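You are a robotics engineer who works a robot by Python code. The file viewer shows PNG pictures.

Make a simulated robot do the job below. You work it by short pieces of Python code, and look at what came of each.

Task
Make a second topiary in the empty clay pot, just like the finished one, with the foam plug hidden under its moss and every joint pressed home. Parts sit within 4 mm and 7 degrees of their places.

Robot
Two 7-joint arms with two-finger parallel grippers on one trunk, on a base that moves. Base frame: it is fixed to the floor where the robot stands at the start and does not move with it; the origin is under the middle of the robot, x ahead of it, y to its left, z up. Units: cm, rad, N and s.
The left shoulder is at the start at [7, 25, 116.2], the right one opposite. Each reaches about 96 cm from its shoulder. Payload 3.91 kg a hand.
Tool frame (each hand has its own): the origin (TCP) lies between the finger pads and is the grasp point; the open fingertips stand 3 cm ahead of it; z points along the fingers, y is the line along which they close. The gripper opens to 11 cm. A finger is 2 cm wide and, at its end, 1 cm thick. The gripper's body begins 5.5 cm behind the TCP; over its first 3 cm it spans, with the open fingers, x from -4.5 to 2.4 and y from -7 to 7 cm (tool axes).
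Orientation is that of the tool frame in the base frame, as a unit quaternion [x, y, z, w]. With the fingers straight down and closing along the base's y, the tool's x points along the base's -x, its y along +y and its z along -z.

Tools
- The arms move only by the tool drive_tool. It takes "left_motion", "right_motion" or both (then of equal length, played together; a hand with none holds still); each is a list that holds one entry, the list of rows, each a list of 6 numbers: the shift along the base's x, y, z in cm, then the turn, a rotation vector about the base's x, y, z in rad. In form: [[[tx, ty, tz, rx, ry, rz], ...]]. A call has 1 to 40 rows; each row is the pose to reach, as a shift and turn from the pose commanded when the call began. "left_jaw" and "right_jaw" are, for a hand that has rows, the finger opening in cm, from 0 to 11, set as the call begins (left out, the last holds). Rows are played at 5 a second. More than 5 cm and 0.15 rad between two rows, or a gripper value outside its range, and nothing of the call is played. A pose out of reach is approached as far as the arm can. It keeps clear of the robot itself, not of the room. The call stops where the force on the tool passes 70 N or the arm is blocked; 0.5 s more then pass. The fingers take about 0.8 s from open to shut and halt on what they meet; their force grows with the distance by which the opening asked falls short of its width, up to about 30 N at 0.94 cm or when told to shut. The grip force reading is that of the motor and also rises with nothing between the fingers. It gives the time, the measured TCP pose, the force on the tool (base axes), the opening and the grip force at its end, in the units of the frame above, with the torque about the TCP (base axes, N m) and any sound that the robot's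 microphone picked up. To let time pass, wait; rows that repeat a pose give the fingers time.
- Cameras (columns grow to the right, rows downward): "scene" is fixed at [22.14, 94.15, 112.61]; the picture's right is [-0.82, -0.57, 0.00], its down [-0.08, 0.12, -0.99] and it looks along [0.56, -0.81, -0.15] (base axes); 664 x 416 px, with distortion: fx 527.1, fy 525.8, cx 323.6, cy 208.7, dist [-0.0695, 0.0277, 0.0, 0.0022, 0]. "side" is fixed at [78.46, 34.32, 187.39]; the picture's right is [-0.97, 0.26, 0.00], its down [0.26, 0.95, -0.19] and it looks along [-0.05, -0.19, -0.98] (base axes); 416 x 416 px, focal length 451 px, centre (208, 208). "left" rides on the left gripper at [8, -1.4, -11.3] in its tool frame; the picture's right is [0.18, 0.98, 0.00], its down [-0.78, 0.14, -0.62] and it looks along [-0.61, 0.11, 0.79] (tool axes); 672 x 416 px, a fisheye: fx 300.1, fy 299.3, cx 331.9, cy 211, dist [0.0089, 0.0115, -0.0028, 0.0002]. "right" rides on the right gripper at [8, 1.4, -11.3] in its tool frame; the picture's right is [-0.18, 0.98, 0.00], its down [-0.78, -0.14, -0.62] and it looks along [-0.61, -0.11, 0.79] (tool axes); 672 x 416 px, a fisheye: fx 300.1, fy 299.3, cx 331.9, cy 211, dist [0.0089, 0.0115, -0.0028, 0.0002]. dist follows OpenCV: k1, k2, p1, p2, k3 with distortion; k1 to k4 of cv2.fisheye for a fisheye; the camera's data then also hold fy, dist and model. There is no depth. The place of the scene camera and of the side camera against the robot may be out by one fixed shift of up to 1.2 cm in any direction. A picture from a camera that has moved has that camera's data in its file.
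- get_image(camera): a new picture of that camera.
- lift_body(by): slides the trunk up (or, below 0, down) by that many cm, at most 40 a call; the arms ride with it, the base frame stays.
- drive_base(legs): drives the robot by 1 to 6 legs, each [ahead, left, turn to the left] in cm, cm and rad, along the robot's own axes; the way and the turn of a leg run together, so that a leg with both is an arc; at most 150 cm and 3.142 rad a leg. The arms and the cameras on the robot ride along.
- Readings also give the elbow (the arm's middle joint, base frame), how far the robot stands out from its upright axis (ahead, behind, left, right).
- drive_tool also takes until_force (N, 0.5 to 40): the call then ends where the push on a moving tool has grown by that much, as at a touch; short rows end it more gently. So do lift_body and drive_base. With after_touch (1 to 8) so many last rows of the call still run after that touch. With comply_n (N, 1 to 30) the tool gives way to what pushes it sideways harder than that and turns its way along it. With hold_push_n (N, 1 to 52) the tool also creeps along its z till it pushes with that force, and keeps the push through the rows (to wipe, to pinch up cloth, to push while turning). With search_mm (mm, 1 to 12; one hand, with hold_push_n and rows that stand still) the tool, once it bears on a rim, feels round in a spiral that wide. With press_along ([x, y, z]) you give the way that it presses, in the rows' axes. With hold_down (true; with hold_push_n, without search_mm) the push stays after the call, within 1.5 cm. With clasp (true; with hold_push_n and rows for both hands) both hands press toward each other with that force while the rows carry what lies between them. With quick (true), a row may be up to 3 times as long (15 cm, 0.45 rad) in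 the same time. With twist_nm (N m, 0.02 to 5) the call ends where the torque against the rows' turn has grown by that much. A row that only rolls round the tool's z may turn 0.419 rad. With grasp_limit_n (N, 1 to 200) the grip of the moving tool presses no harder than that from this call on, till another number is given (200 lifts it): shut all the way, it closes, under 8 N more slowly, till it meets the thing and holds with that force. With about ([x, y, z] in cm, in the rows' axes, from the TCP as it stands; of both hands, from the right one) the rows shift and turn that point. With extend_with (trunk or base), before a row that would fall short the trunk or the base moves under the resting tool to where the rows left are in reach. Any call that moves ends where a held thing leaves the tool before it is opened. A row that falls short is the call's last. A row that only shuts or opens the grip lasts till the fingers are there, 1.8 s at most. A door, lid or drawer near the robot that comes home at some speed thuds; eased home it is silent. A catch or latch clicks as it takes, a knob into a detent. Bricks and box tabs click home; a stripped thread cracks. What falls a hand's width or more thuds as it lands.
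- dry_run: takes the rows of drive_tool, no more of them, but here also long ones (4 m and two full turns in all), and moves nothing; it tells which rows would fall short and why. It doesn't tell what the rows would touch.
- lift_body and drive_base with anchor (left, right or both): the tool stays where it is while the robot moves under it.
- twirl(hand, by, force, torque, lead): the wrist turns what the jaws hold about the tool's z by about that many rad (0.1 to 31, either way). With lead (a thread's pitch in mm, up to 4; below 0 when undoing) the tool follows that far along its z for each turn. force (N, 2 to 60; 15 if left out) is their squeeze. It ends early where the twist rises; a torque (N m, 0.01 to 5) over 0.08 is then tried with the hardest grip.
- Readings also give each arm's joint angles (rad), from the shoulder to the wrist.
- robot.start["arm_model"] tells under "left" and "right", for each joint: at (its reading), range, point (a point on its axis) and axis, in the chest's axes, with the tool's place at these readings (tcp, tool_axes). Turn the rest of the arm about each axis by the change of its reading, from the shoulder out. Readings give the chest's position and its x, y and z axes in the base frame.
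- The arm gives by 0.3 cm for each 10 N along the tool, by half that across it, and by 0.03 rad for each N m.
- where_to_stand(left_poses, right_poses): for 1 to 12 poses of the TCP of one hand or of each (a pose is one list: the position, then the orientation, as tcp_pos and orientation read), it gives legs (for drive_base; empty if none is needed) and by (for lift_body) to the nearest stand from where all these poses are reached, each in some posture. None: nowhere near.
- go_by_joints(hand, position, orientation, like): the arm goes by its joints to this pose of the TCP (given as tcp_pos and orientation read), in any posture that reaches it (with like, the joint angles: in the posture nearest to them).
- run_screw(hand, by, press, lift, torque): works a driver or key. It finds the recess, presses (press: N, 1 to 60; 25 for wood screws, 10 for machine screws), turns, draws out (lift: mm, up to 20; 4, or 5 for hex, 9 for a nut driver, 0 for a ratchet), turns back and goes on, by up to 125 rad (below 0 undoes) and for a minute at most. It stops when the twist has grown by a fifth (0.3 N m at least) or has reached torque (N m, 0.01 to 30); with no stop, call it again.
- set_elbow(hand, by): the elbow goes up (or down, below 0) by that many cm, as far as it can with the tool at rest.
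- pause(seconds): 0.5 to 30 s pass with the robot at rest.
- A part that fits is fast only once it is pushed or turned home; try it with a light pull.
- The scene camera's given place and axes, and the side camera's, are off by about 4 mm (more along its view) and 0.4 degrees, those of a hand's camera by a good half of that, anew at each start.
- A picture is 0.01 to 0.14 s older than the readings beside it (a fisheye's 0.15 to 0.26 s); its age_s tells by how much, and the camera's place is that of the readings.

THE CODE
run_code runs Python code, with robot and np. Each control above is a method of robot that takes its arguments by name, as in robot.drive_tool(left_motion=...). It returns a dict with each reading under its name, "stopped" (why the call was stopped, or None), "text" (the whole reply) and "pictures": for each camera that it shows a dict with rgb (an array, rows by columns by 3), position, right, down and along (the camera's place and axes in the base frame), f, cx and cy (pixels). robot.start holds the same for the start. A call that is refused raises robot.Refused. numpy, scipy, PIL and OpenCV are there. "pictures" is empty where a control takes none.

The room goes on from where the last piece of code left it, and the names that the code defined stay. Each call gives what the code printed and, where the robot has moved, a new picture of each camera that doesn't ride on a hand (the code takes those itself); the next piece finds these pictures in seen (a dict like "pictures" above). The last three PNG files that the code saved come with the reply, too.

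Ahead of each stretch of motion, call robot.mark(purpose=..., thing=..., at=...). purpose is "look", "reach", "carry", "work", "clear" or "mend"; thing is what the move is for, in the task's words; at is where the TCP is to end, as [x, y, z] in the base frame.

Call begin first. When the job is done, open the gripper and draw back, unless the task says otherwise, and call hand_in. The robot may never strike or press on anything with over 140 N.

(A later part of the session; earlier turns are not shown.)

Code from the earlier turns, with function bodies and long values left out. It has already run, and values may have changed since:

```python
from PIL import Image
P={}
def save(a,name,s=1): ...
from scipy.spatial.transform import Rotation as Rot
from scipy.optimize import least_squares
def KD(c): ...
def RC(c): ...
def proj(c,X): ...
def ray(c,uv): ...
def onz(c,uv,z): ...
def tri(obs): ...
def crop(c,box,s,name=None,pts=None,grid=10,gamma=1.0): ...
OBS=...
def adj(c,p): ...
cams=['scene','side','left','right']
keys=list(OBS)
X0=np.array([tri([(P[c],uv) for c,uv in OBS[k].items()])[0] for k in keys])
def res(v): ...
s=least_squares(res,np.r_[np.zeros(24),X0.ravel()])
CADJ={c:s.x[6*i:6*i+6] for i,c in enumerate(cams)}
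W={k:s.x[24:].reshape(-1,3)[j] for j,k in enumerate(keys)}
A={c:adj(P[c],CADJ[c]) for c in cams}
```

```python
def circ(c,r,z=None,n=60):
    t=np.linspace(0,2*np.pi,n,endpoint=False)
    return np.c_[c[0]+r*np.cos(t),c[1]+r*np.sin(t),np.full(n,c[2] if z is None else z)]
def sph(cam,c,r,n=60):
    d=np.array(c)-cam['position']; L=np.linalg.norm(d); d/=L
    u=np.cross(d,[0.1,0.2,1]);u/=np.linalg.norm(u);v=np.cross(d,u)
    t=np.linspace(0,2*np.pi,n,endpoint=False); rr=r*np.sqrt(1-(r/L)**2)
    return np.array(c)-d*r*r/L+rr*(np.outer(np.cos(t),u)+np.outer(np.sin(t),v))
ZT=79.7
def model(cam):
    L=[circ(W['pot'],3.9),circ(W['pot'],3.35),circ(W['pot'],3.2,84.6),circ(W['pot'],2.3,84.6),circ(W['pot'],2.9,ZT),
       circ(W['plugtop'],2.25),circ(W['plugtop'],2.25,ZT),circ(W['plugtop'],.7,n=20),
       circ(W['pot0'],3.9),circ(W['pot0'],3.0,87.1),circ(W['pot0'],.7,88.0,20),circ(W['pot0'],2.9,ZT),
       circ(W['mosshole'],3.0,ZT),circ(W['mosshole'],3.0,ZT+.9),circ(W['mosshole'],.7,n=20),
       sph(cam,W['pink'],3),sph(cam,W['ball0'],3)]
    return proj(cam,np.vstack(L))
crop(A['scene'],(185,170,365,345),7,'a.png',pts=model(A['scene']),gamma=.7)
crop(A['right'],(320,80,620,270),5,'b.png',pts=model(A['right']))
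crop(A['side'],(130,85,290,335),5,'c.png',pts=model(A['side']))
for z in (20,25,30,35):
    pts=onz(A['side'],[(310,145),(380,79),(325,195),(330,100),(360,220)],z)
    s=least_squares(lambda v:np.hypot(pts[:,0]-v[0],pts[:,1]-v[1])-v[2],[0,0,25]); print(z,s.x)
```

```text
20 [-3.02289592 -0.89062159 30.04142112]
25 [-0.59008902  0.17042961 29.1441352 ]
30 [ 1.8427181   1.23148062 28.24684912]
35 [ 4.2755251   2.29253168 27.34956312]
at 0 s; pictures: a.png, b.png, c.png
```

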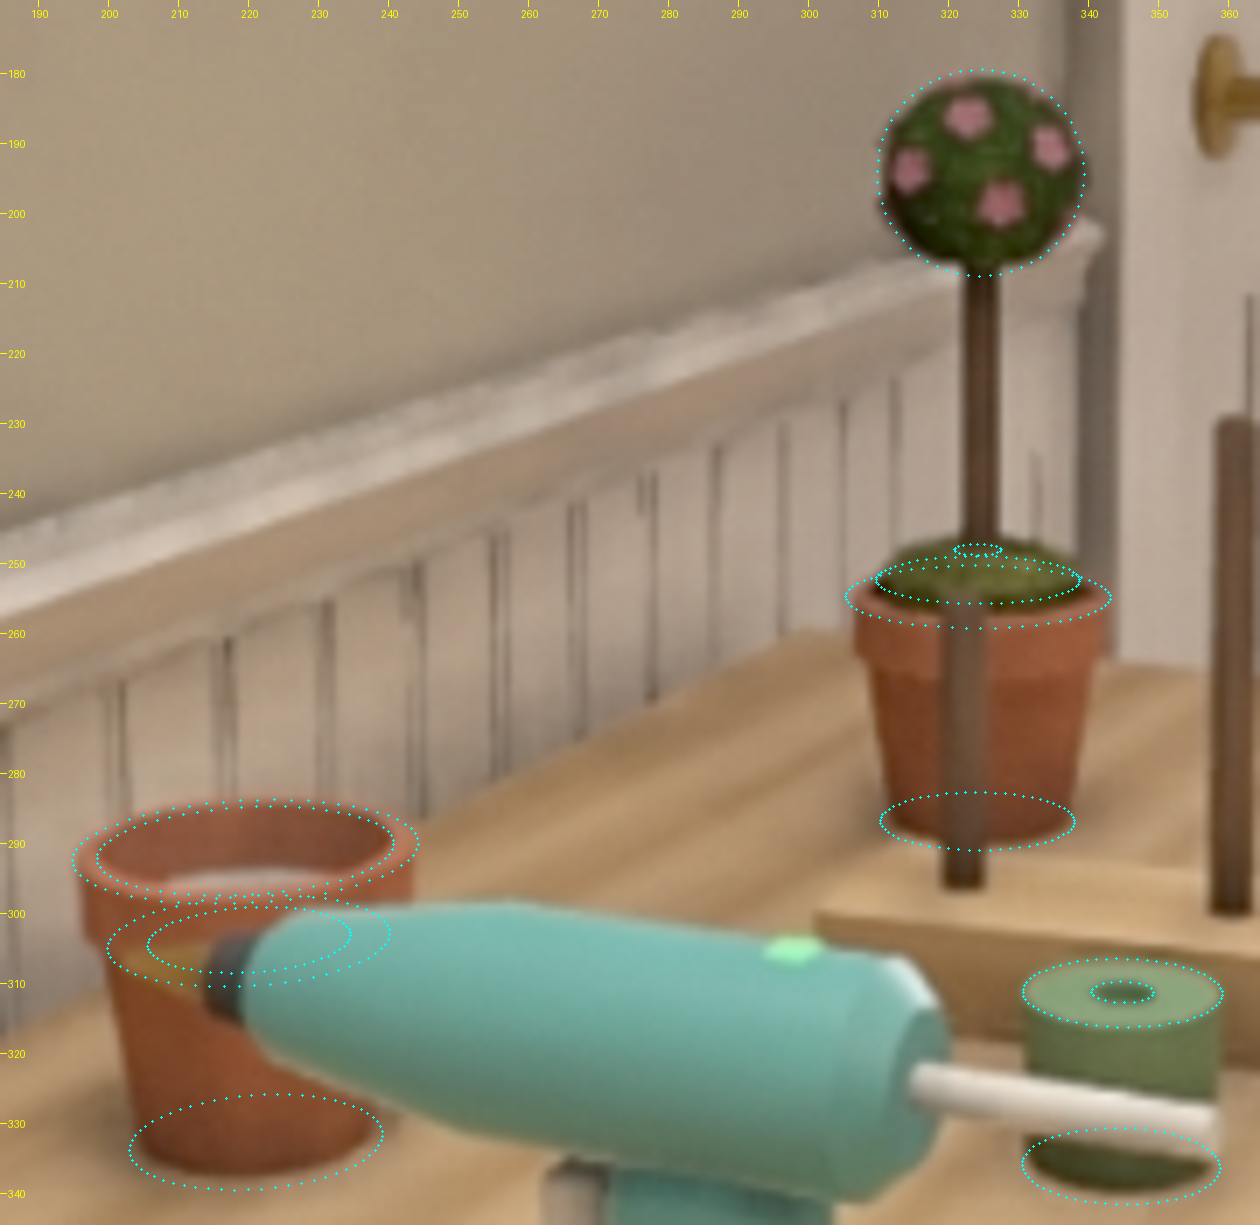

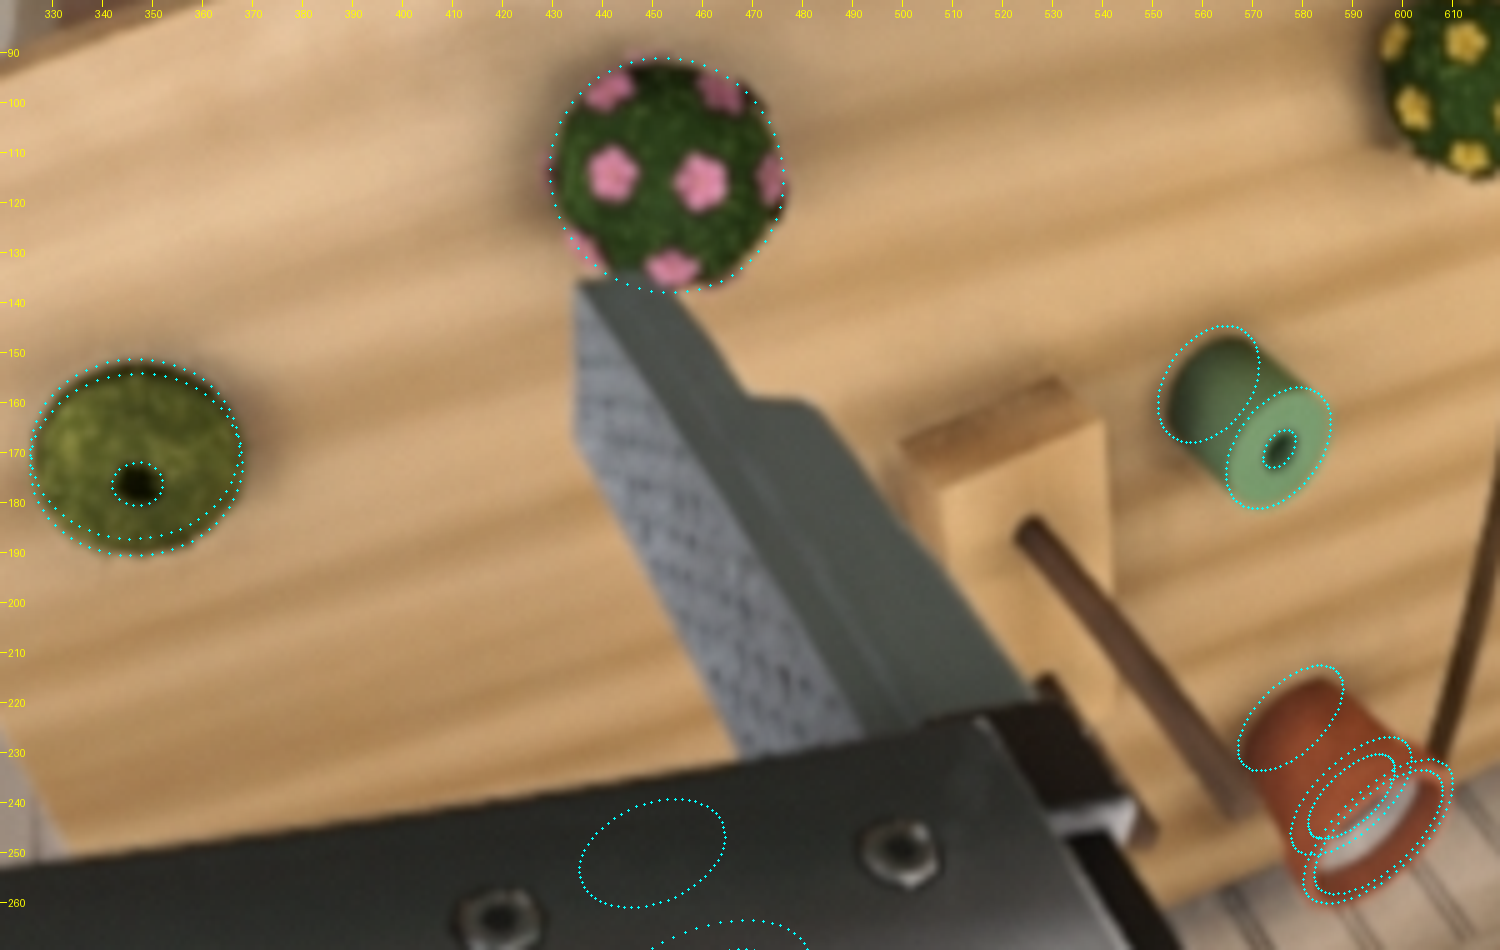

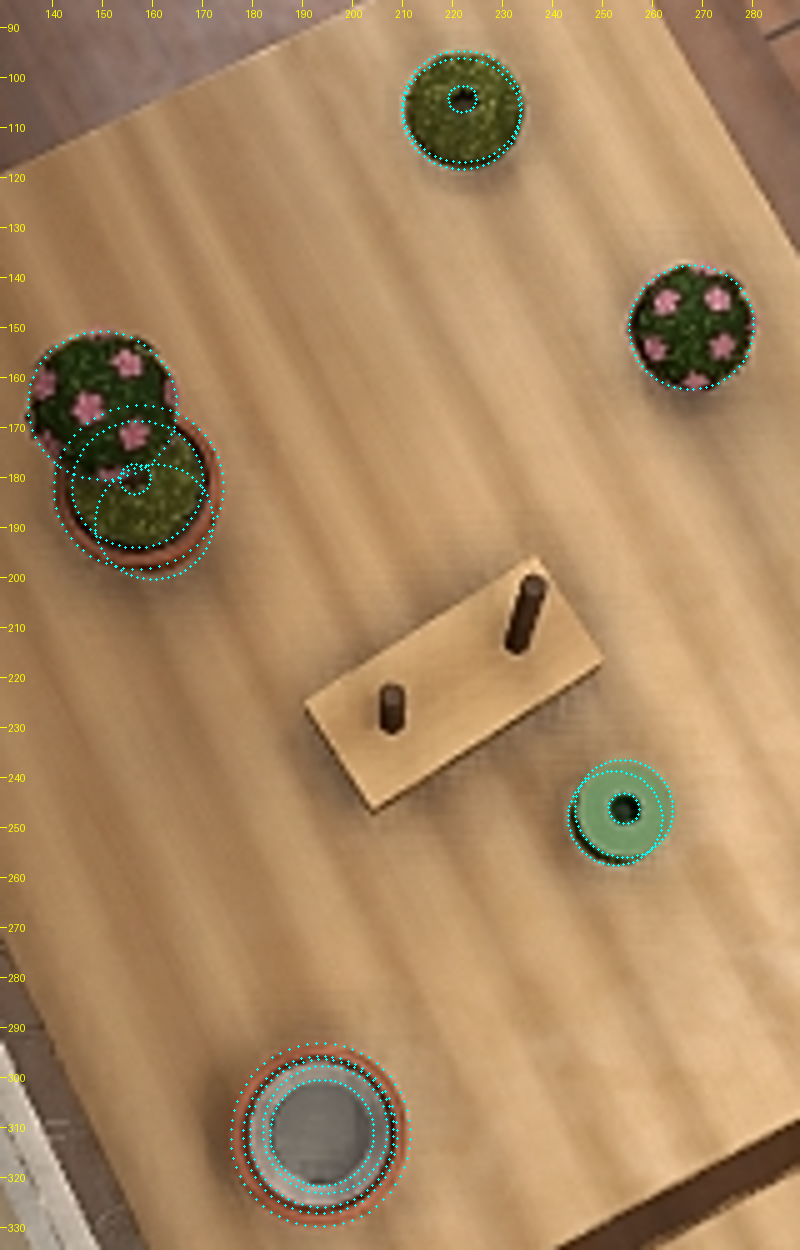

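```python
def Q(yaw): return (Rot.from_euler('z',yaw)*Rot.from_quat([0,1,0,0]))
q=list(Q(-0.7).as_quat())
poses=[[65.2,26.4,85.5]+q,[82.3,36.85,88]+q,[82.3,36.85,106]+q,[62.8,-10.15,83]+q,[55.3,4.56,84]+q,[67.8,17.4,100]+q]
print(robot.where_to_stand(left_poses=poses)['text'])
print('leg feet',onz(A['right'],[(325,51),(443,15)],0).round(1))
print('card',onz(A['left'],[(487,205),(625,203)],79.8).round(1))
print('gun led',tri([(A['scene'],(297.8,305)),(A['side'],(352.5,355.5)),(A['left'],(469,189.5))]))
```

```text
legs: [[22.5, 0.0, 0.0]]
by: 0.0
leg feet [[ 55.7 -13.9   0. ]
 [ 46.8  32.5   0. ]]
card [[ 64.8  68.5  79.8]
 [ 56.  110.7  79.8]]
gun led (array([54.0231159 , 52.91086874, 94.68506954]), [array([-0. , -0.6]), array([-0.6, -0.2]), array([ 0.8, -0.8])])
at 0 s; pictures: scene, side
```

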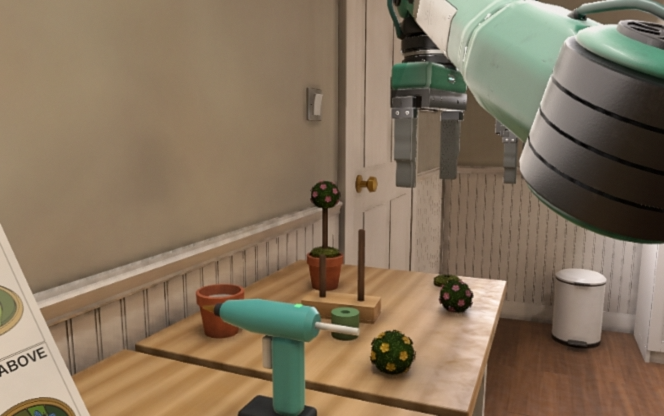

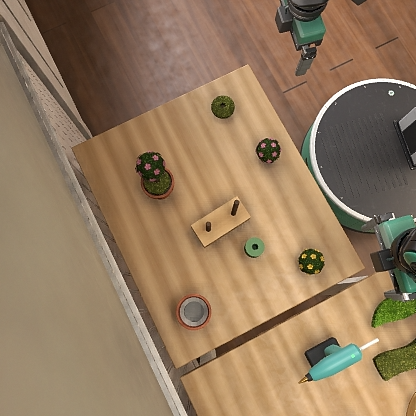

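```python
AM=robot.start['arm_model']['left']
def fk(qj,AM=AM):
    R=np.eye(3);t=np.zeros(3);pts=[]
    for i in range(7):
        p=np.array(AM['point'][i]);a=np.array(AM['axis'][i]);pts.append(R@p+t)
        Ri=Rot.from_rotvec(a/np.linalg.norm(a)*(qj[i]-AM['at'][i])).as_matrix()
        t=t+R@(p-Ri@p);R=R@Ri
    return R@np.array(AM['tcp'])+t,R@np.array(AM['tool_axes']).T,np.array(pts)
lo,hi=np.array(AM['range']).T
def ik(pos,Rt,base,q0):
    Rb=Rot.from_euler('z',base[2]).as_matrix(); o=np.array([base[0],base[1],116.17])+Rb@[.46,.13,0]
    p=Rb.T@(np.array(pos)-o);Rr=Rb.T@Rt
    def f(qj):
        a,B,_=fk(qj); return np.r_[a-p,30*Rot.from_matrix(B@Rr.T).as_rotvec(),0.1*(qj-q0)]
    s=least_squares(f,np.clip(q0,lo+1e-3,hi-1e-3),bounds=(lo,hi))
    return s.x,np.linalg.norm(s.fun[:6]),Rb@fk(s.x)[2][3]+o
for base in [(0,0,0),(7,-3,-.32),(10,-3,-.32)]:
    print(base);q0=np.array(AM['at'])
    for p in poses:
        q0,e,el=ik(p[:3],Q(-.7).as_matrix(),base,q0); print('  ',p[:3],q0.round(2),round(e,2),el.round(0))
```

```text
(0, 0, 0)
   [65.2, 26.4, 85.5] [ 1.14  0.7  -1.23  1.49  1.25 -1.6   0.02] 0.0 [ 36.  50. 104.]
   [82.3, 36.85, 88] [ 1.4   0.29 -1.23  0.3   1.25 -1.5  -0.71] 0.01 [ 45.  35. 110.]
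   [82.3, 36.85, 106] [ 1.63  0.3  -1.23  0.32  1.25 -1.74 -0.7 ] 0.0 [ 46.  35. 119.]
   [62.8, -10.15, 83] [ 1.17 -0.03 -1.32  1.12  1.09 -1.62  0.39] 0.0 [ 44.  22. 101.]
   [55.3, 4.56, 84] [ 1.08  0.39 -1.29  1.69  1.13 -1.7   0.51] 0.0 [41. 38. 99.]
   [67.8, 17.4, 100] [ 1.34  0.5  -1.13  1.41  1.31 -1.86  0.13] 0.0 [ 42.  42. 109.]
(7, -3, -0.32)
   [65.2, 26.4, 85.5] [ 0.9   1.4  -1.16  1.97  1.38 -1.39  0.19] 0.0 [ 41.  53. 112.]
   [82.3, 36.85, 88] [ 1.08  1.19 -1.12  1.28  1.41 -1.52 -0.33] 0.0 [ 47.  49. 109.]
   [82.3, 36.85, 106] [ 1.37  1.19 -1.04  1.29  1.4  -1.88 -0.33] 0.0 [ 49.  48. 114.]
   [62.8, -10.15, 83] [ 1.    0.51 -1.2   1.76  1.1  -1.72  0.74] 0.0 [56. 26. 98.]
   [55.3, 4.56, 84] [ 0.87  0.92 -1.16  2.19  1.14 -1.67  0.79] 0.0 [ 50.  41. 100.]
   [67.8, 17.4, 100] [ 1.1   1.15 -0.93  1.96  1.48 -1.84  0.35] 0.0 [ 48.  47. 109.]
(10, -3, -0.32)
   [65.2, 26.4, 85.5] [ 0.9   1.45 -1.19  2.06  1.37 -1.35  0.24] 0.0 [ 42.  54. 113.]
   [82.3, 36.85, 88] [ 1.05  1.27 -1.13  1.41  1.44 -1.49 -0.27] 0.0 [ 48.  50. 110.]
   [82.3, 36.85, 106] [ 1.34  1.26 -1.03  1.41  1.45 -1.88 -0.27] 0.0 [ 49.  50. 114.]
   [62.8, -10.15, 83] [ 0.98  0.52 -1.21  1.84  1.09 -1.73  0.81] 0.0 [59. 26. 97.]
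   [55.3, 4.56, 84] [ 0.85  0.92 -1.18  2.27  1.12 -1.67  0.86] 0.0 [ 53.  41. 100.]
   [67.8, 17.4, 100] [ 1.09  1.2  -0.92  2.05  1.51 -1.82  0.41] 0.0 [ 50.  49. 110.]
at 0 s; pictures: none, as the robot has not moved
```

```python
robot.mark(purpose="reach",thing="foam plug",at=[65.2,26.4,85.6])
r=robot.lift_body(by=12)
r=robot.drive_base(legs=[[8,-2,-0.32]])
print(r['text'])
LOG=[]
def snap(tag,cam='left'):
    g=robot.get_image(camera=cam); c=g['pictures'][cam]; c['tag']=tag
    LOG.append(c); return c
c1=snap('afterdrive')
save(c1['rgb'],'a.png',2)
print(robot.get_image(camera='left').keys())
```

```text
time_s: 4.2
left_tcp_pos: [64.35, 16.17, 121.24]
left_orientation: [0.16, 0.987, -0.002, -0.001]
left_wrist_force: [-0.4, 0.3, 0.0]
left_torque: [0.0, -0.02, 0.0]
left_grip_width: 10.98
left_finger_force: 0.2
left_joint angles: [1.29, 1.145, -0.878, 2.049, 1.67, -2.009, 0.887]
left_elbow: [50.1, 46.65, 124.71]
right_tcp_pos: [51.28, -27.71, 117.79]
right_orientation: [0.16, 0.987, 0.0, -0.001]
right_wrist_force: [0.2, -0.2, 0.8]
right_torque: [0.0, 0.01, 0.01]
right_grip_width: 11.02
right_finger_force: 0.0
right_joint angles: [1.552, 0.567, -1.306, 1.991, -1.482, 1.812, -1.709]
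right_elbow: [33.1, -58.79, 127.95]
trunk travel left (down, up): [-71.8, 22.2]
robot x, y, heading: [7.39, -3.14, -0.325]
stands out: [53.7, 29.0, 69.3, 52.3]
chest position: [8.04, -3.27, 128.22]
chest axes: [[0.9491, -0.3151, -0.0035], [0.3151, 0.9491, -0.0009], [0.0036, -0.0002, 1.0]]
dict_keys(['stopped', 'text', 'taken', 'pictures'])
at 4 s; pictures: scene, side, a.png
```

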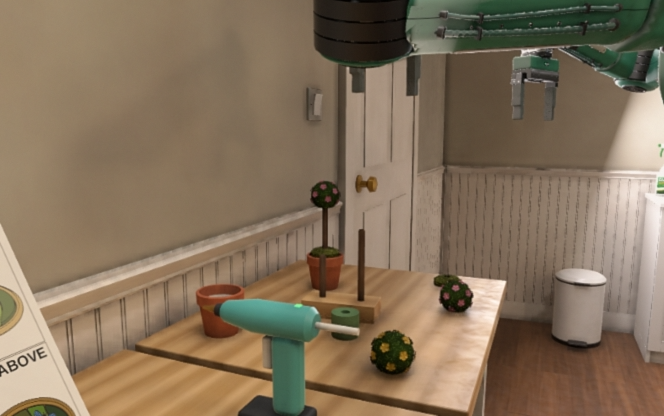

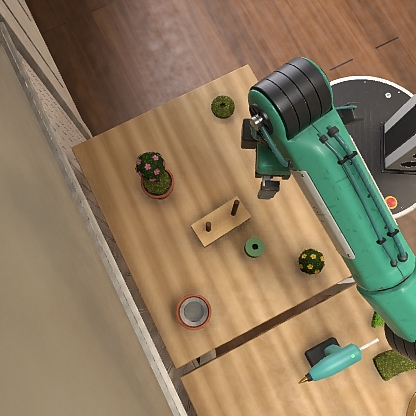

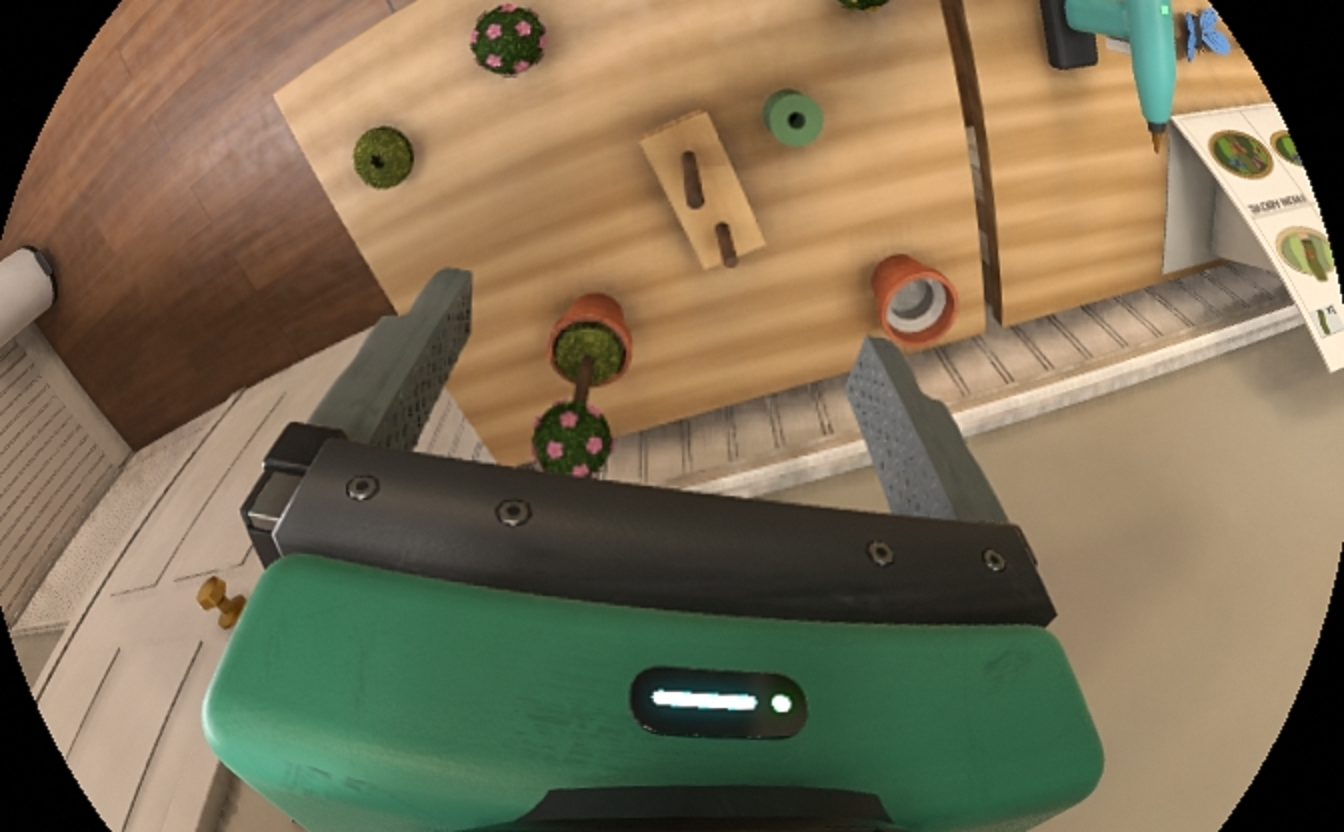

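```python
ZT=79.8
def model(cam):
    L=[circ(W['pot'],3.75),circ(W['pot'],3.3),circ(W['pot'],3.2,85.25),circ(W['pot'],2.3,85.25),circ(W['pot'],2.3,82.3),
       circ(W['plugtop'],2.2),circ(W['plugtop'],2.2,ZT),circ(W['plugtop'],.7,n=20),
       circ(W['pot0'],3.75),circ(W['pot0'],.7,88.0,20),
       circ(W['mosshole'],2.9,ZT),circ(W['mosshole'],.7,n=20),circ(W['longtop'],.55,n=12),circ(W['longbase'],.55,n=12),circ(W['shorttop'],.55,n=12),
       sph(cam,W['pink'],2.8),sph(cam,W['ball0'],2.8)]
    return proj(cam,np.vstack(L))
crop(c1,(310,35,490,185),8,'a.png',pts=model(c1))
crop(c1,(130,0,330,245),5,'b.png',pts=model(c1))
crop(c1,(425,120,490,185),14,'c.png')
ST=r
CMD=[np.array(r['left_tcp_pos'],float),Rot.from_quat(r['left_orientation'])]
def rows_to(wps,step=3.5,astep=0.12,ease=True,smooth=0):
    # wps: list of (pos,Rot); piecewise path with rounded corners, eased ends
    from scipy.spatial.transform import Slerp
    ps=[CMD[0]]+[np.array(w[0],float) for w in wps]; Rs=[CMD[1]]+[w[1] for w in wps]
    seg=[max(np.linalg.norm(ps[i+1]-ps[i])/step,(Rs[i+1]*Rs[i].inv()).magnitude()/astep,1e-6) for i in range(len(wps))]
    T=np.r_[0,np.cumsum(seg)]; sl=Slerp(T,Rot.concatenate(Rs)); ps=np.array(ps)
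    n=int(np.ceil(T[-1]*(1.3 if ease else 1))); n=max(n,1)
    u=np.arange(1,n+1)/n
    if ease: u=0.45*u+0.55*(3*u**2-2*u**3)
    rows=[]
    for t in np.clip(u*T[-1],0,T[-1]):
        w=min(smooth,t,T[-1]-t); tt=np.linspace(t-w,t+w,9)
        p=np.array([np.interp(tt,T,ps[:,k]).mean() for k in range(3)])
        rows.append([float(v) for v in np.r_[p-CMD[0],(sl(t)*CMD[1].inv()).as_rotvec()]])
    return rows
def show(r):
    R=Rot.from_quat(r['left_orientation']).as_matrix()
    print('t',r['time_s'],'tcp',r['left_tcp_pos'],'z-axis',R[:,2].round(4),'yaw',round(float(np.arctan2(-R[0,1],R[1,1])),3),'F',r['left_wrist_force'],'T',r['left_torque'],'w',r['left_grip_width'],'gf',r['left_finger_force'],'elbow',r['left_elbow'],'stop',r['stopped'])
    known=('time_s','left_','right_','trunk','robot x','stands','chest')
    for l in r['text'].split('\n'):
        if not l.startswith(known) or 'mean' in l: print('   ',l)
def go(wps,jaw=None,step=3.5,astep=.12,ease=True,smooth=1.0,hold=0,**kw):
    global ST
    rows=rows_to(wps,step,astep,ease,smooth); rows+= [rows[-1]]*hold
    a=dict(left_motion=[rows],**kw)
    if jaw is not None: a['left_jaw']=jaw
    r=robot.drive_tool(**a); ST=r
    if r['stopped'] or 'hold_push_n' in kw or 'comply_n' in kw:
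        CMD[0]=np.array(r['left_tcp_pos'],float); CMD[1]=Rot.from_quat(r['left_orientation'])
    else:
        CMD[0]=np.array(wps[-1][0],float); CMD[1]=wps[-1][1]
    show(r); return r
YAW=-0.7
rows=rows_to([([65.2,26.4,101],Q(YAW))]); print(len(rows))
print(robot.dry_run(left_motion=[rows])['text'])
```

```text
9
every row is in reach
at 4 s; pictures: scene, side, a.png, b.png, c.png
```

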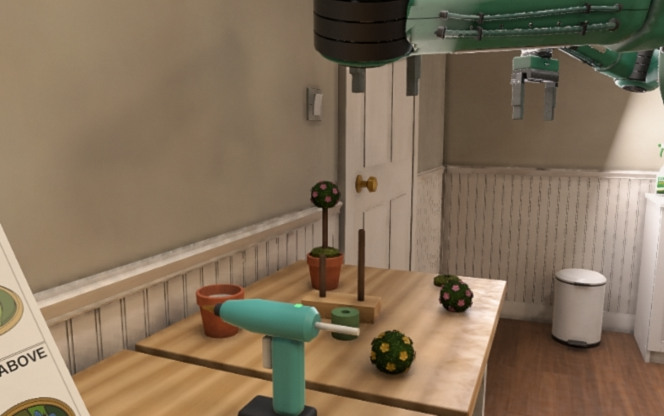

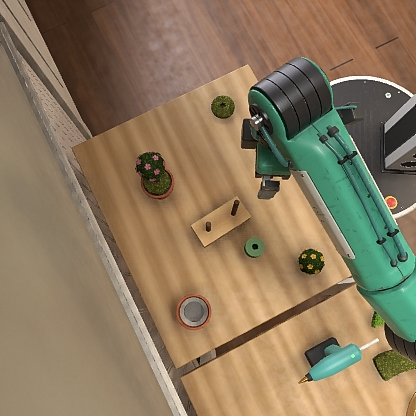

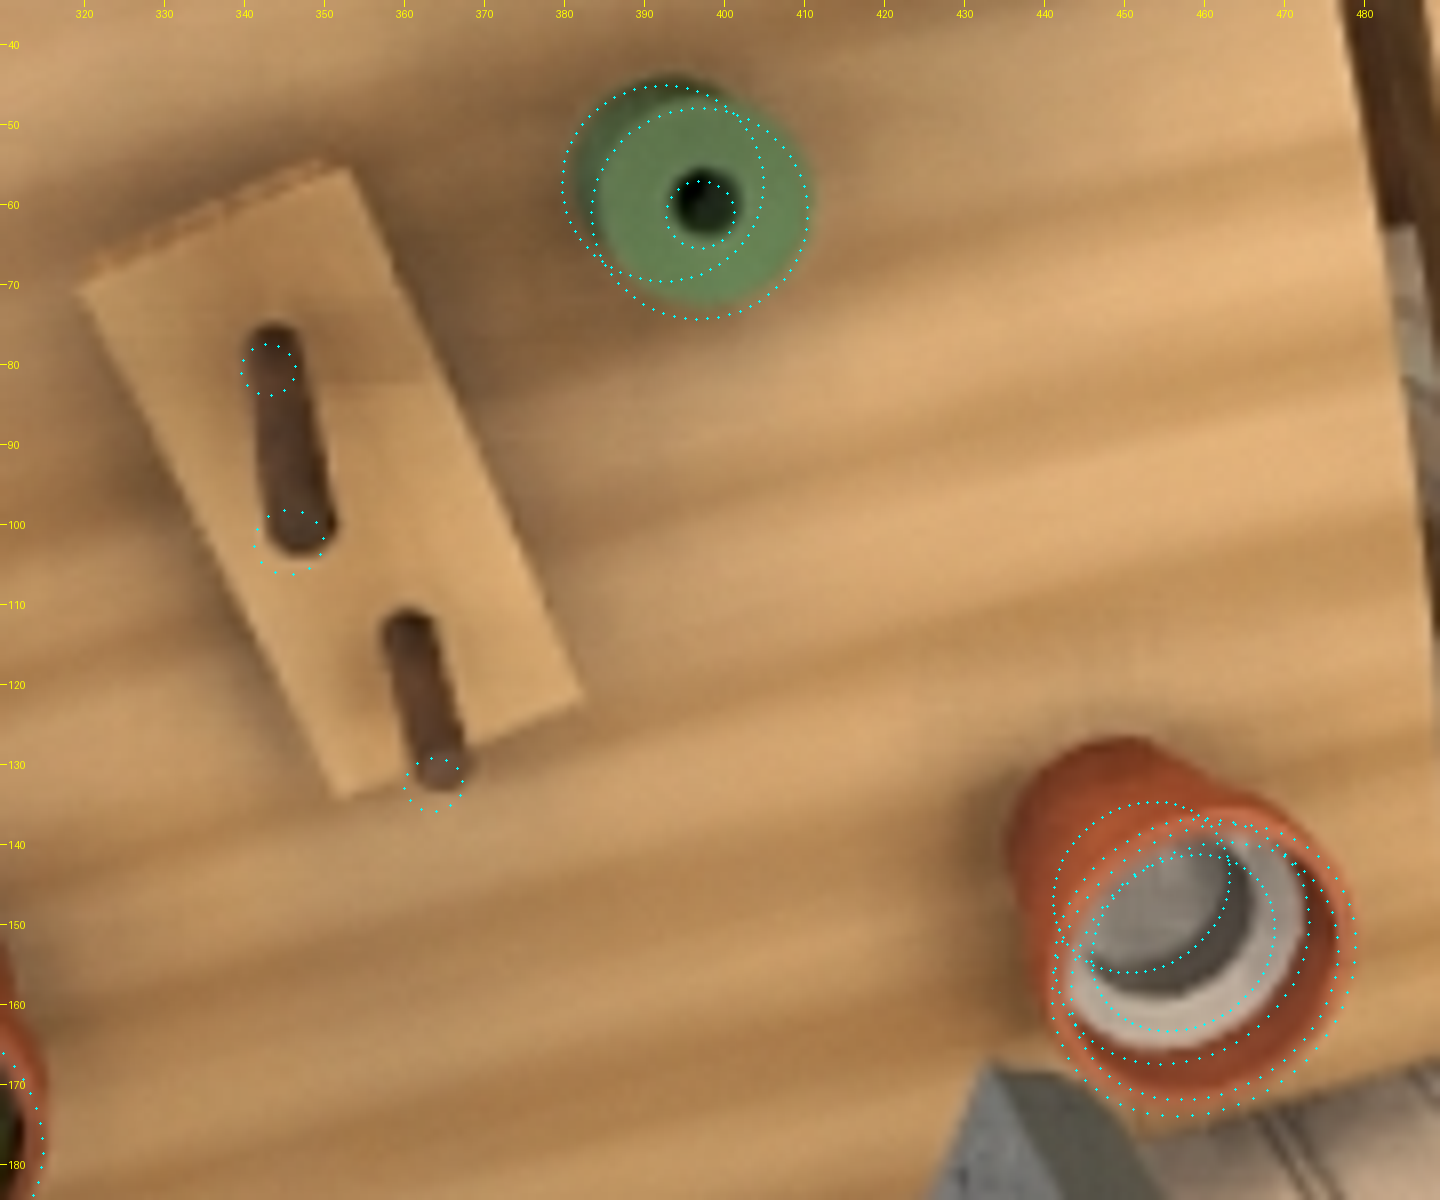

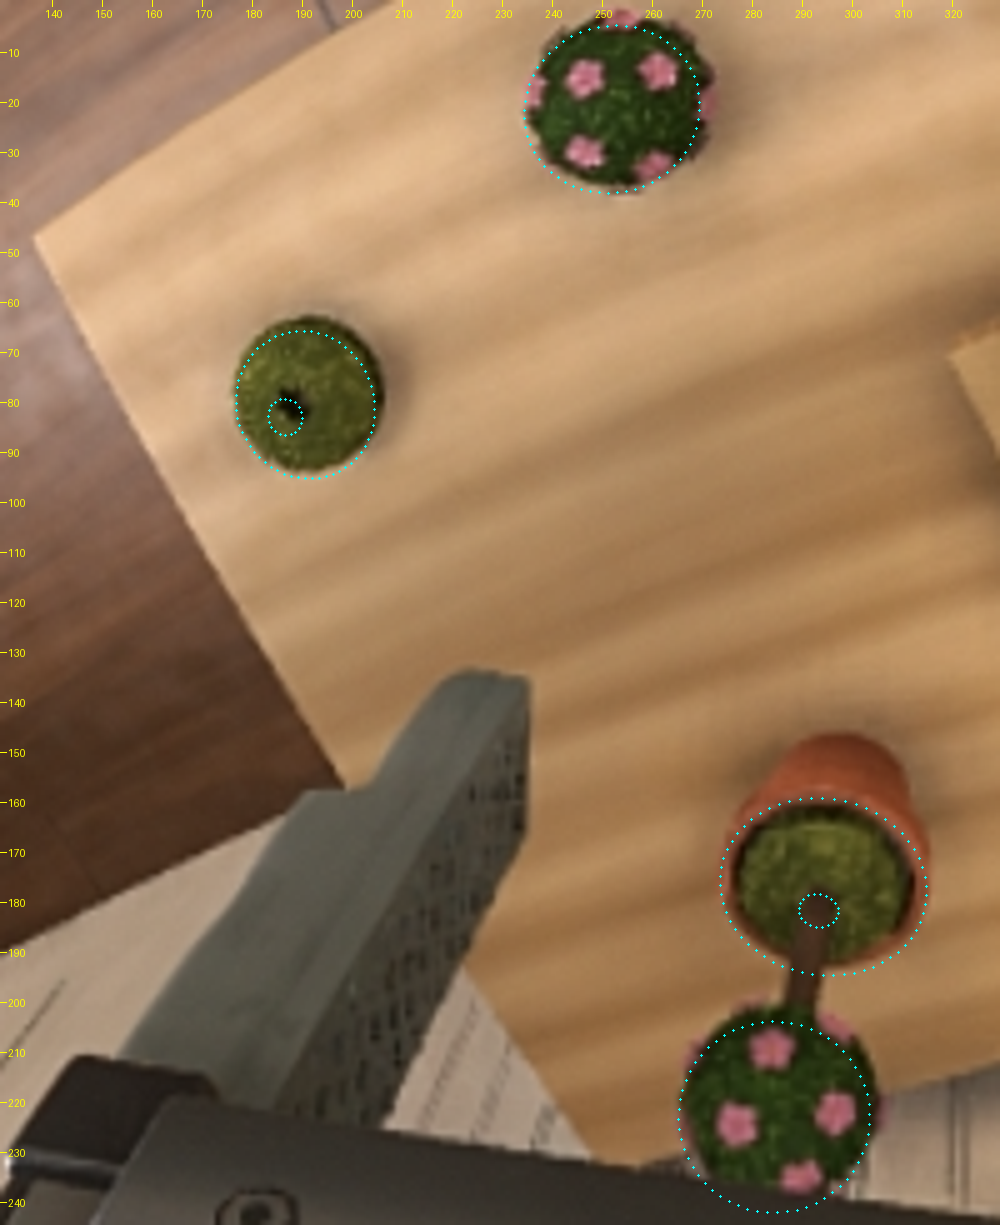

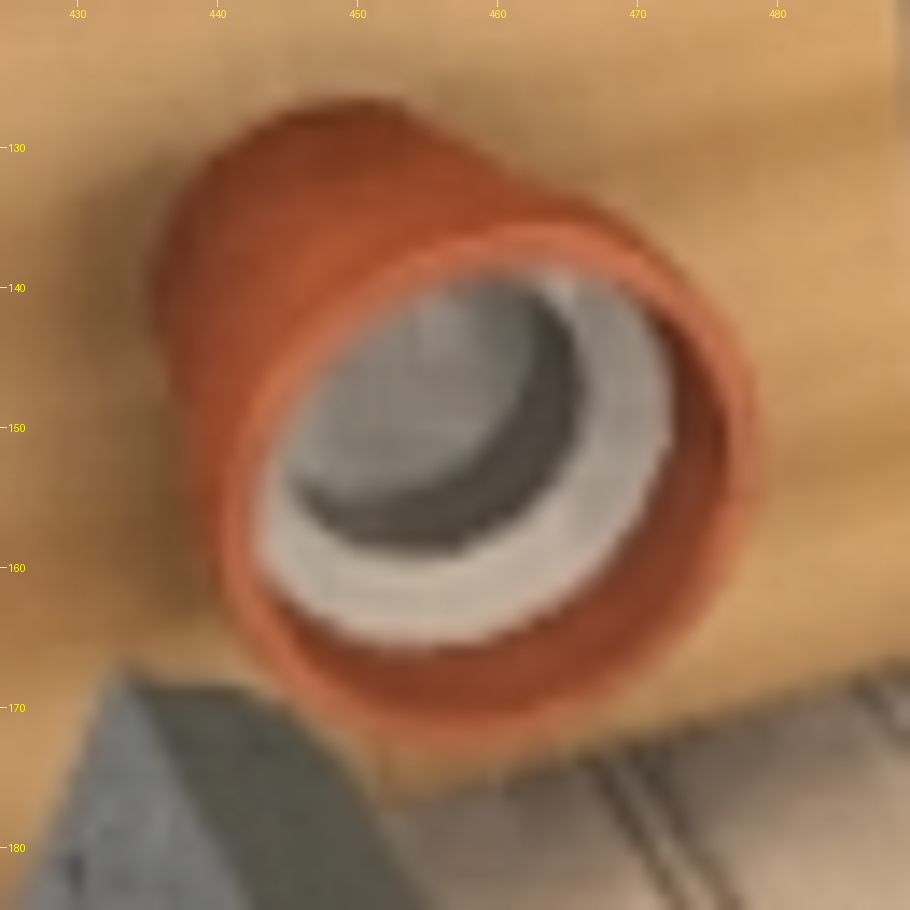

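```python
c1['tcp']=(np.array(ST['left_tcp_pos']),ST['left_orientation'])
robot.mark(purpose="reach",thing="foam plug",at=[65.1,26.5,85.6])
r=go([([65.1,26.5,103],Q(YAW)),([65.1,26.5,93],Q(YAW))],jaw=7.0,smooth=2.0,hold=1)
def snap(tag,cam='left'):
    g=robot.get_image(camera=cam); c=g['pictures'][cam]; c['tag']=tag
    c['tcp']=(np.array(ST['left_tcp_pos']),ST['left_orientation']); c['w']=ST['left_grip_width']
    LOG.append(c); return c
import time; time.sleep(.5)
c2=snap('preplug')
crop(c2,(130,0,560,300),3,'a.png',pts=model(c2),grid=20)
print({k:v for k,v in c2.items() if k!='rgb'})
```

```text
t 7.9 tcp [65.0, 26.41, 93.22] z-axis [ 0.0032  0.0031 -1.    ] yaw -0.696 F [0.3, -0.1, 0.6] T [-0.04, 0.03, 0.0] w 7.01 gf 0.1 elbow [41.34, 53.35, 123.04] stop None
    left joints allow a turn about the tool's z of: [3.142, -2.793]
{'position': array([ 57.87,  30.41, 104.44]), 'right': array([0.4951, 0.8688, 0.0041]), 'down': array([ 0.6831, -0.3922,  0.616 ]), 'along': array([ 0.5368, -0.3022, -0.7877]), 'f': 300.1, 'cx': 331.9, 'cy': 211.0, 'fy': 299.3, 'dist': array([ 0.0089,  0.0115, -0.0028,  0.0002]), 'model': 'fisheye', 'age_s': 0.219, 'tag': 'preplug', 'tcp': (array([65.  , 26.41, 93.22]), [0.341, 0.94, 0.002, 0.001]), 'w': 7.01}
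at 8 s; pictures: scene, side, a.png
```

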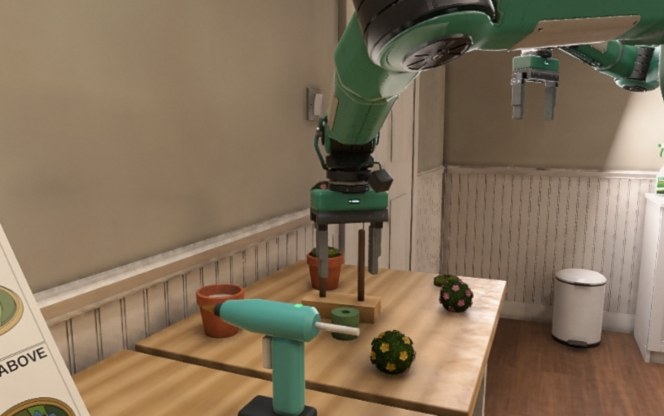

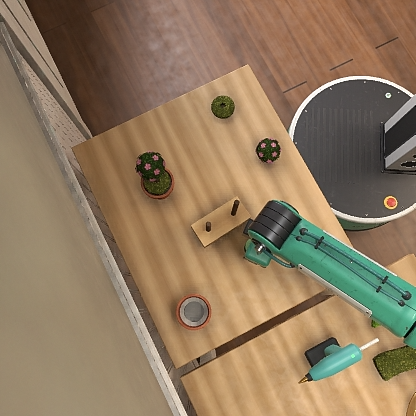

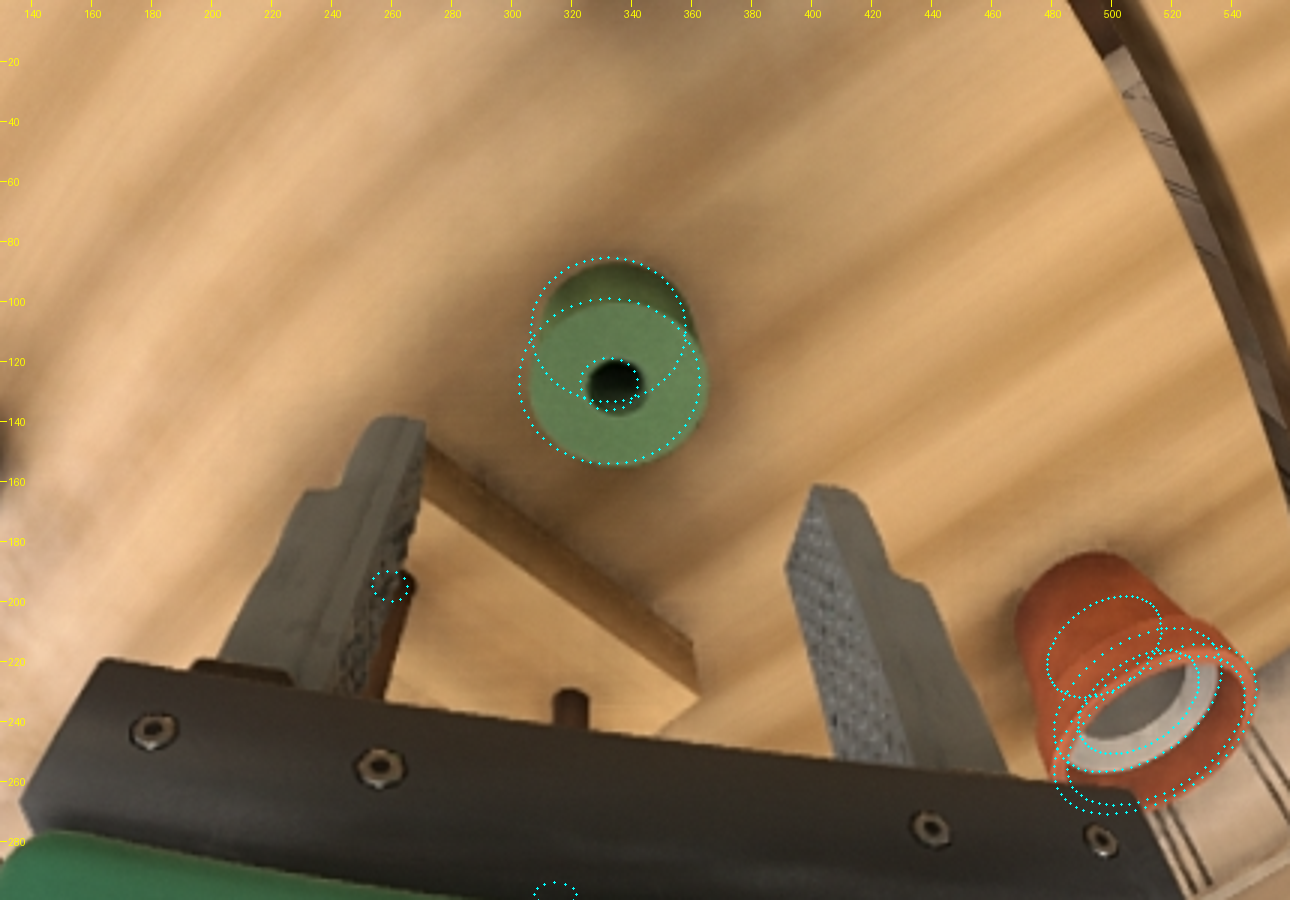

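```python
from scipy.ndimage import map_coordinates, gaussian_filter
def edges(c,X,rng=3.0,minstr=4,mask=None,sig=0.7):
    # X: closed ordered curve (n,3); returns edge pixels and indices
    a=np.array(c['rgb']).astype(float); a=np.dstack([gaussian_filter(a[...,k],sig) for k in range(3)])
    p=proj(c,X); t=np.roll(p,-1,0)-np.roll(p,1,0); t/=np.linalg.norm(t,axis=1)[:,None]; n=np.c_[t[:,1],-t[:,0]]
    s=np.arange(-rng,rng+.01,.1); out=[];idx=[]
    for i in range(len(p)):
        if mask is not None and not mask(p[i]): continue
        q1=p[i]+np.outer(s+.5,n[i]); q0=p[i]+np.outer(s-.5,n[i])
        g=np.sqrt(sum((map_coordinates(a[...,k],[q1[:,1],q1[:,0]],order=1)-map_coordinates(a[...,k],[q0[:,1],q0[:,0]],order=1))**2 for k in range(3)))
        j=g.argmax()
        if 0<j<len(s)-1 and g[j]>minstr:
            w=np.clip(g-0.7*g[j],0,None)*(abs(s-s[j])<1.5)
            out.append(p[i]+(w@s/w.sum())*n[i]); idx.append(i)
    return np.array(out)
def fitcirc(c,ctr,r,z=None,rng=3,fixr=False,mask=None,it=2,minstr=4):
    ctr=np.array(ctr,float); z=ctr[2] if z is None else z
    for k in range(it):
        e=edges(c,circ(ctr,r,z,90),rng if k==0 else min(rng,1.8),mask=mask,minstr=minstr); X=onz(c,e,z)
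        s=least_squares(lambda v:np.hypot(X[:,0]-v[0],X[:,1]-v[1])-(r if fixr else v[2]),[ctr[0],ctr[1],r],loss='soft_l1',f_scale=.03)
        ctr=np.array([s.x[0],s.x[1],z]); r=r if fixr else s.x[2]
    return ctr,r,e,np.std(s.fun)
c0=P['left']
for c in (c0,c1,c2):
    ctr,r_,e,sd=fitcirc(c,W['plugtop'],2.2,rng=4); print('plug',ctr.round(2),round(r_,3),len(e),round(sd,3))
    ctr,r_,e2,sd=fitcirc(c,ctr,.7,rng=2); print('  hole',ctr.round(2),round(r_,3),len(e2),round(sd,3))
crop(c2,(295,75,375,165),10,'a.png',pts=np.vstack([e,e2]))
crop(c2,(455,175,560,280),9,'b.png')
S2=adj(seen['scene'],CADJ['scene'])
Rt=Rot.from_quat(ST['left_orientation']).as_matrix(); T=np.array(ST['left_tcp_pos'])
def tips(T,Rt,w): return np.array([T+Rt@np.array([x,s*(w/2+d),3]) for x in(-1,1) for s in(-1,1) for d in (0,1)])
crop(S2,(300,220,400,345),8,'c.png',pts=proj(S2,tips(T,Rt,7.01)),gamma=.7)
print(proj(c2,tips(T,Rt,7.01)).round(1))
```

```text
plug [65.07 26.4  83.85] 2.17 90 0.019
  hole [65.08 26.38 83.85] 0.695 90 0.019
plug [64.94 26.53 83.85] 2.191 90 0.033
  hole [64.96 26.53 83.85] 0.675 90 0.012
plug [65.37 26.55 83.85] 2.188 88 0.016
  hole [65.38 26.51 83.85] 0.726 89 0.028
[[267.3 174.8]
 [250.  172.5]
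 [388.4 193. ]
 [404.3 195.6]
 [269.7 142.9]
 [251.2 140.5]
 [398.4 163.5]
 [415.1 166.7]]
at 8 s; pictures: a.png, b.png, c.png
```

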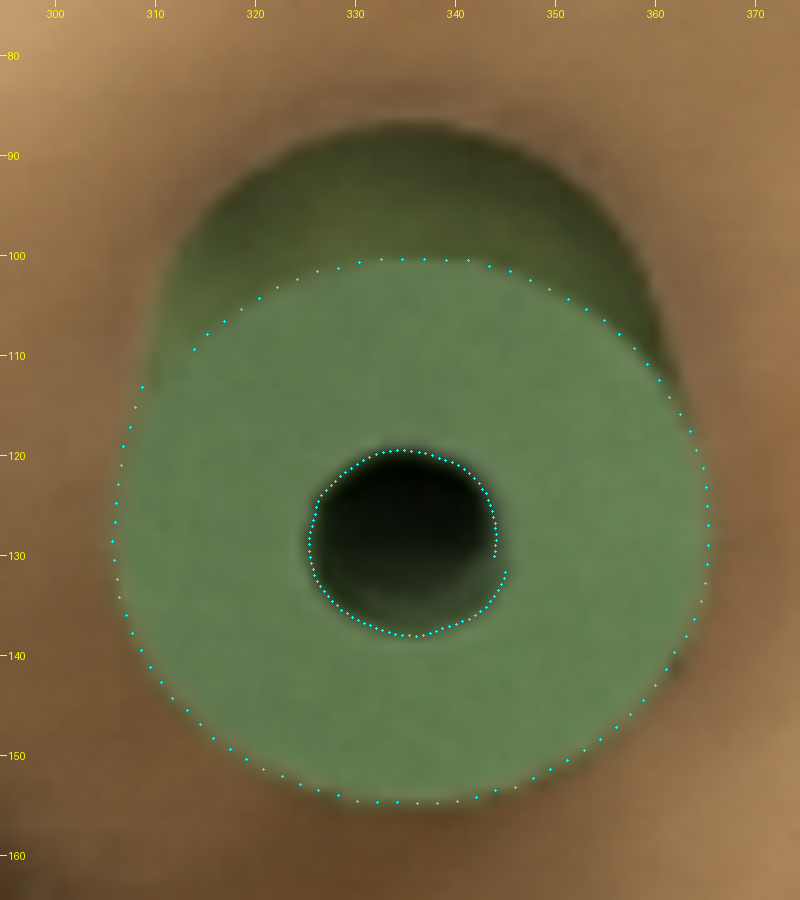

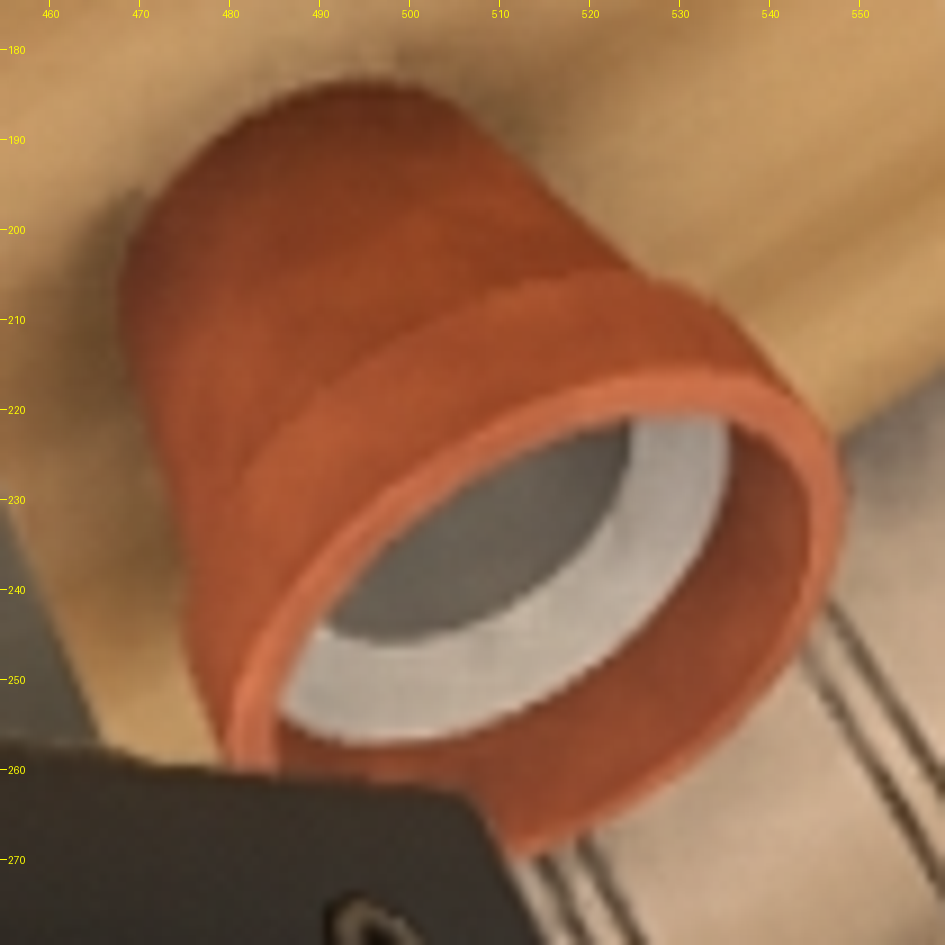

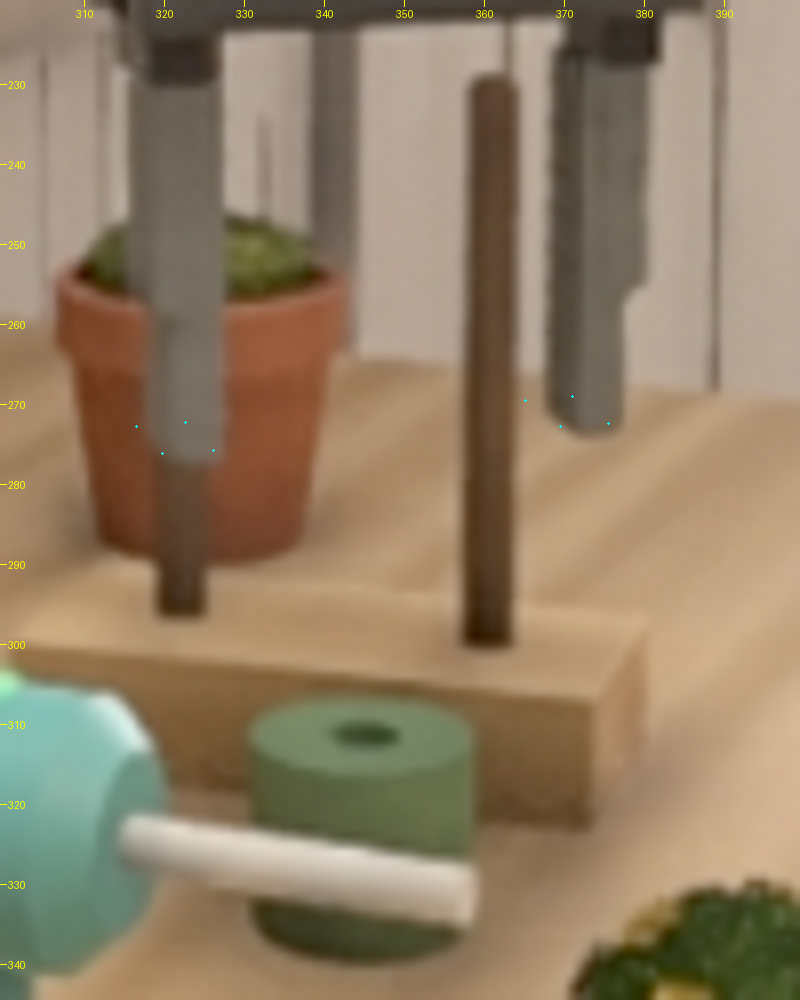

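```python
def hcat(ims,name):
    Wd=sum(i.width for i in ims);H=max(i.height for i in ims); o=Image.new('RGB',(Wd,H));x=0
    for i in ims:o.paste(i,(x,0));x+=i.width
    o.save(name)
pt=proj(c2,tips(T,Rt,7.01))
hcat([crop(c2,(220,125,290,215),9,pts=pt,gamma=.8),crop(c2,(378,145,448,235),9,pts=pt,gamma=.8)],'a.png')
pt=proj(c1,tips(c1['tcp'][0],Rot.from_quat(c1['tcp'][1]).as_matrix(),10.98));print(pt.round(1))
hcat([crop(c1,(180,120,250,210),9,pts=pt,gamma=.8),crop(c1,(410,155,480,245),9,pts=pt,gamma=.8)],'b.png')
crop(c2,(250,130,380,260),8,'c.png')
```

```text
[[234.2 171.2]
 [217.5 169.1]
 [420.2 199. ]
 [434.9 201.5]
 [234.5 139.3]
 [216.8 137.3]
 [431.8 170.9]
 [447.  174.1]]
at 8 s; pictures: a.png, b.png, c.png
```

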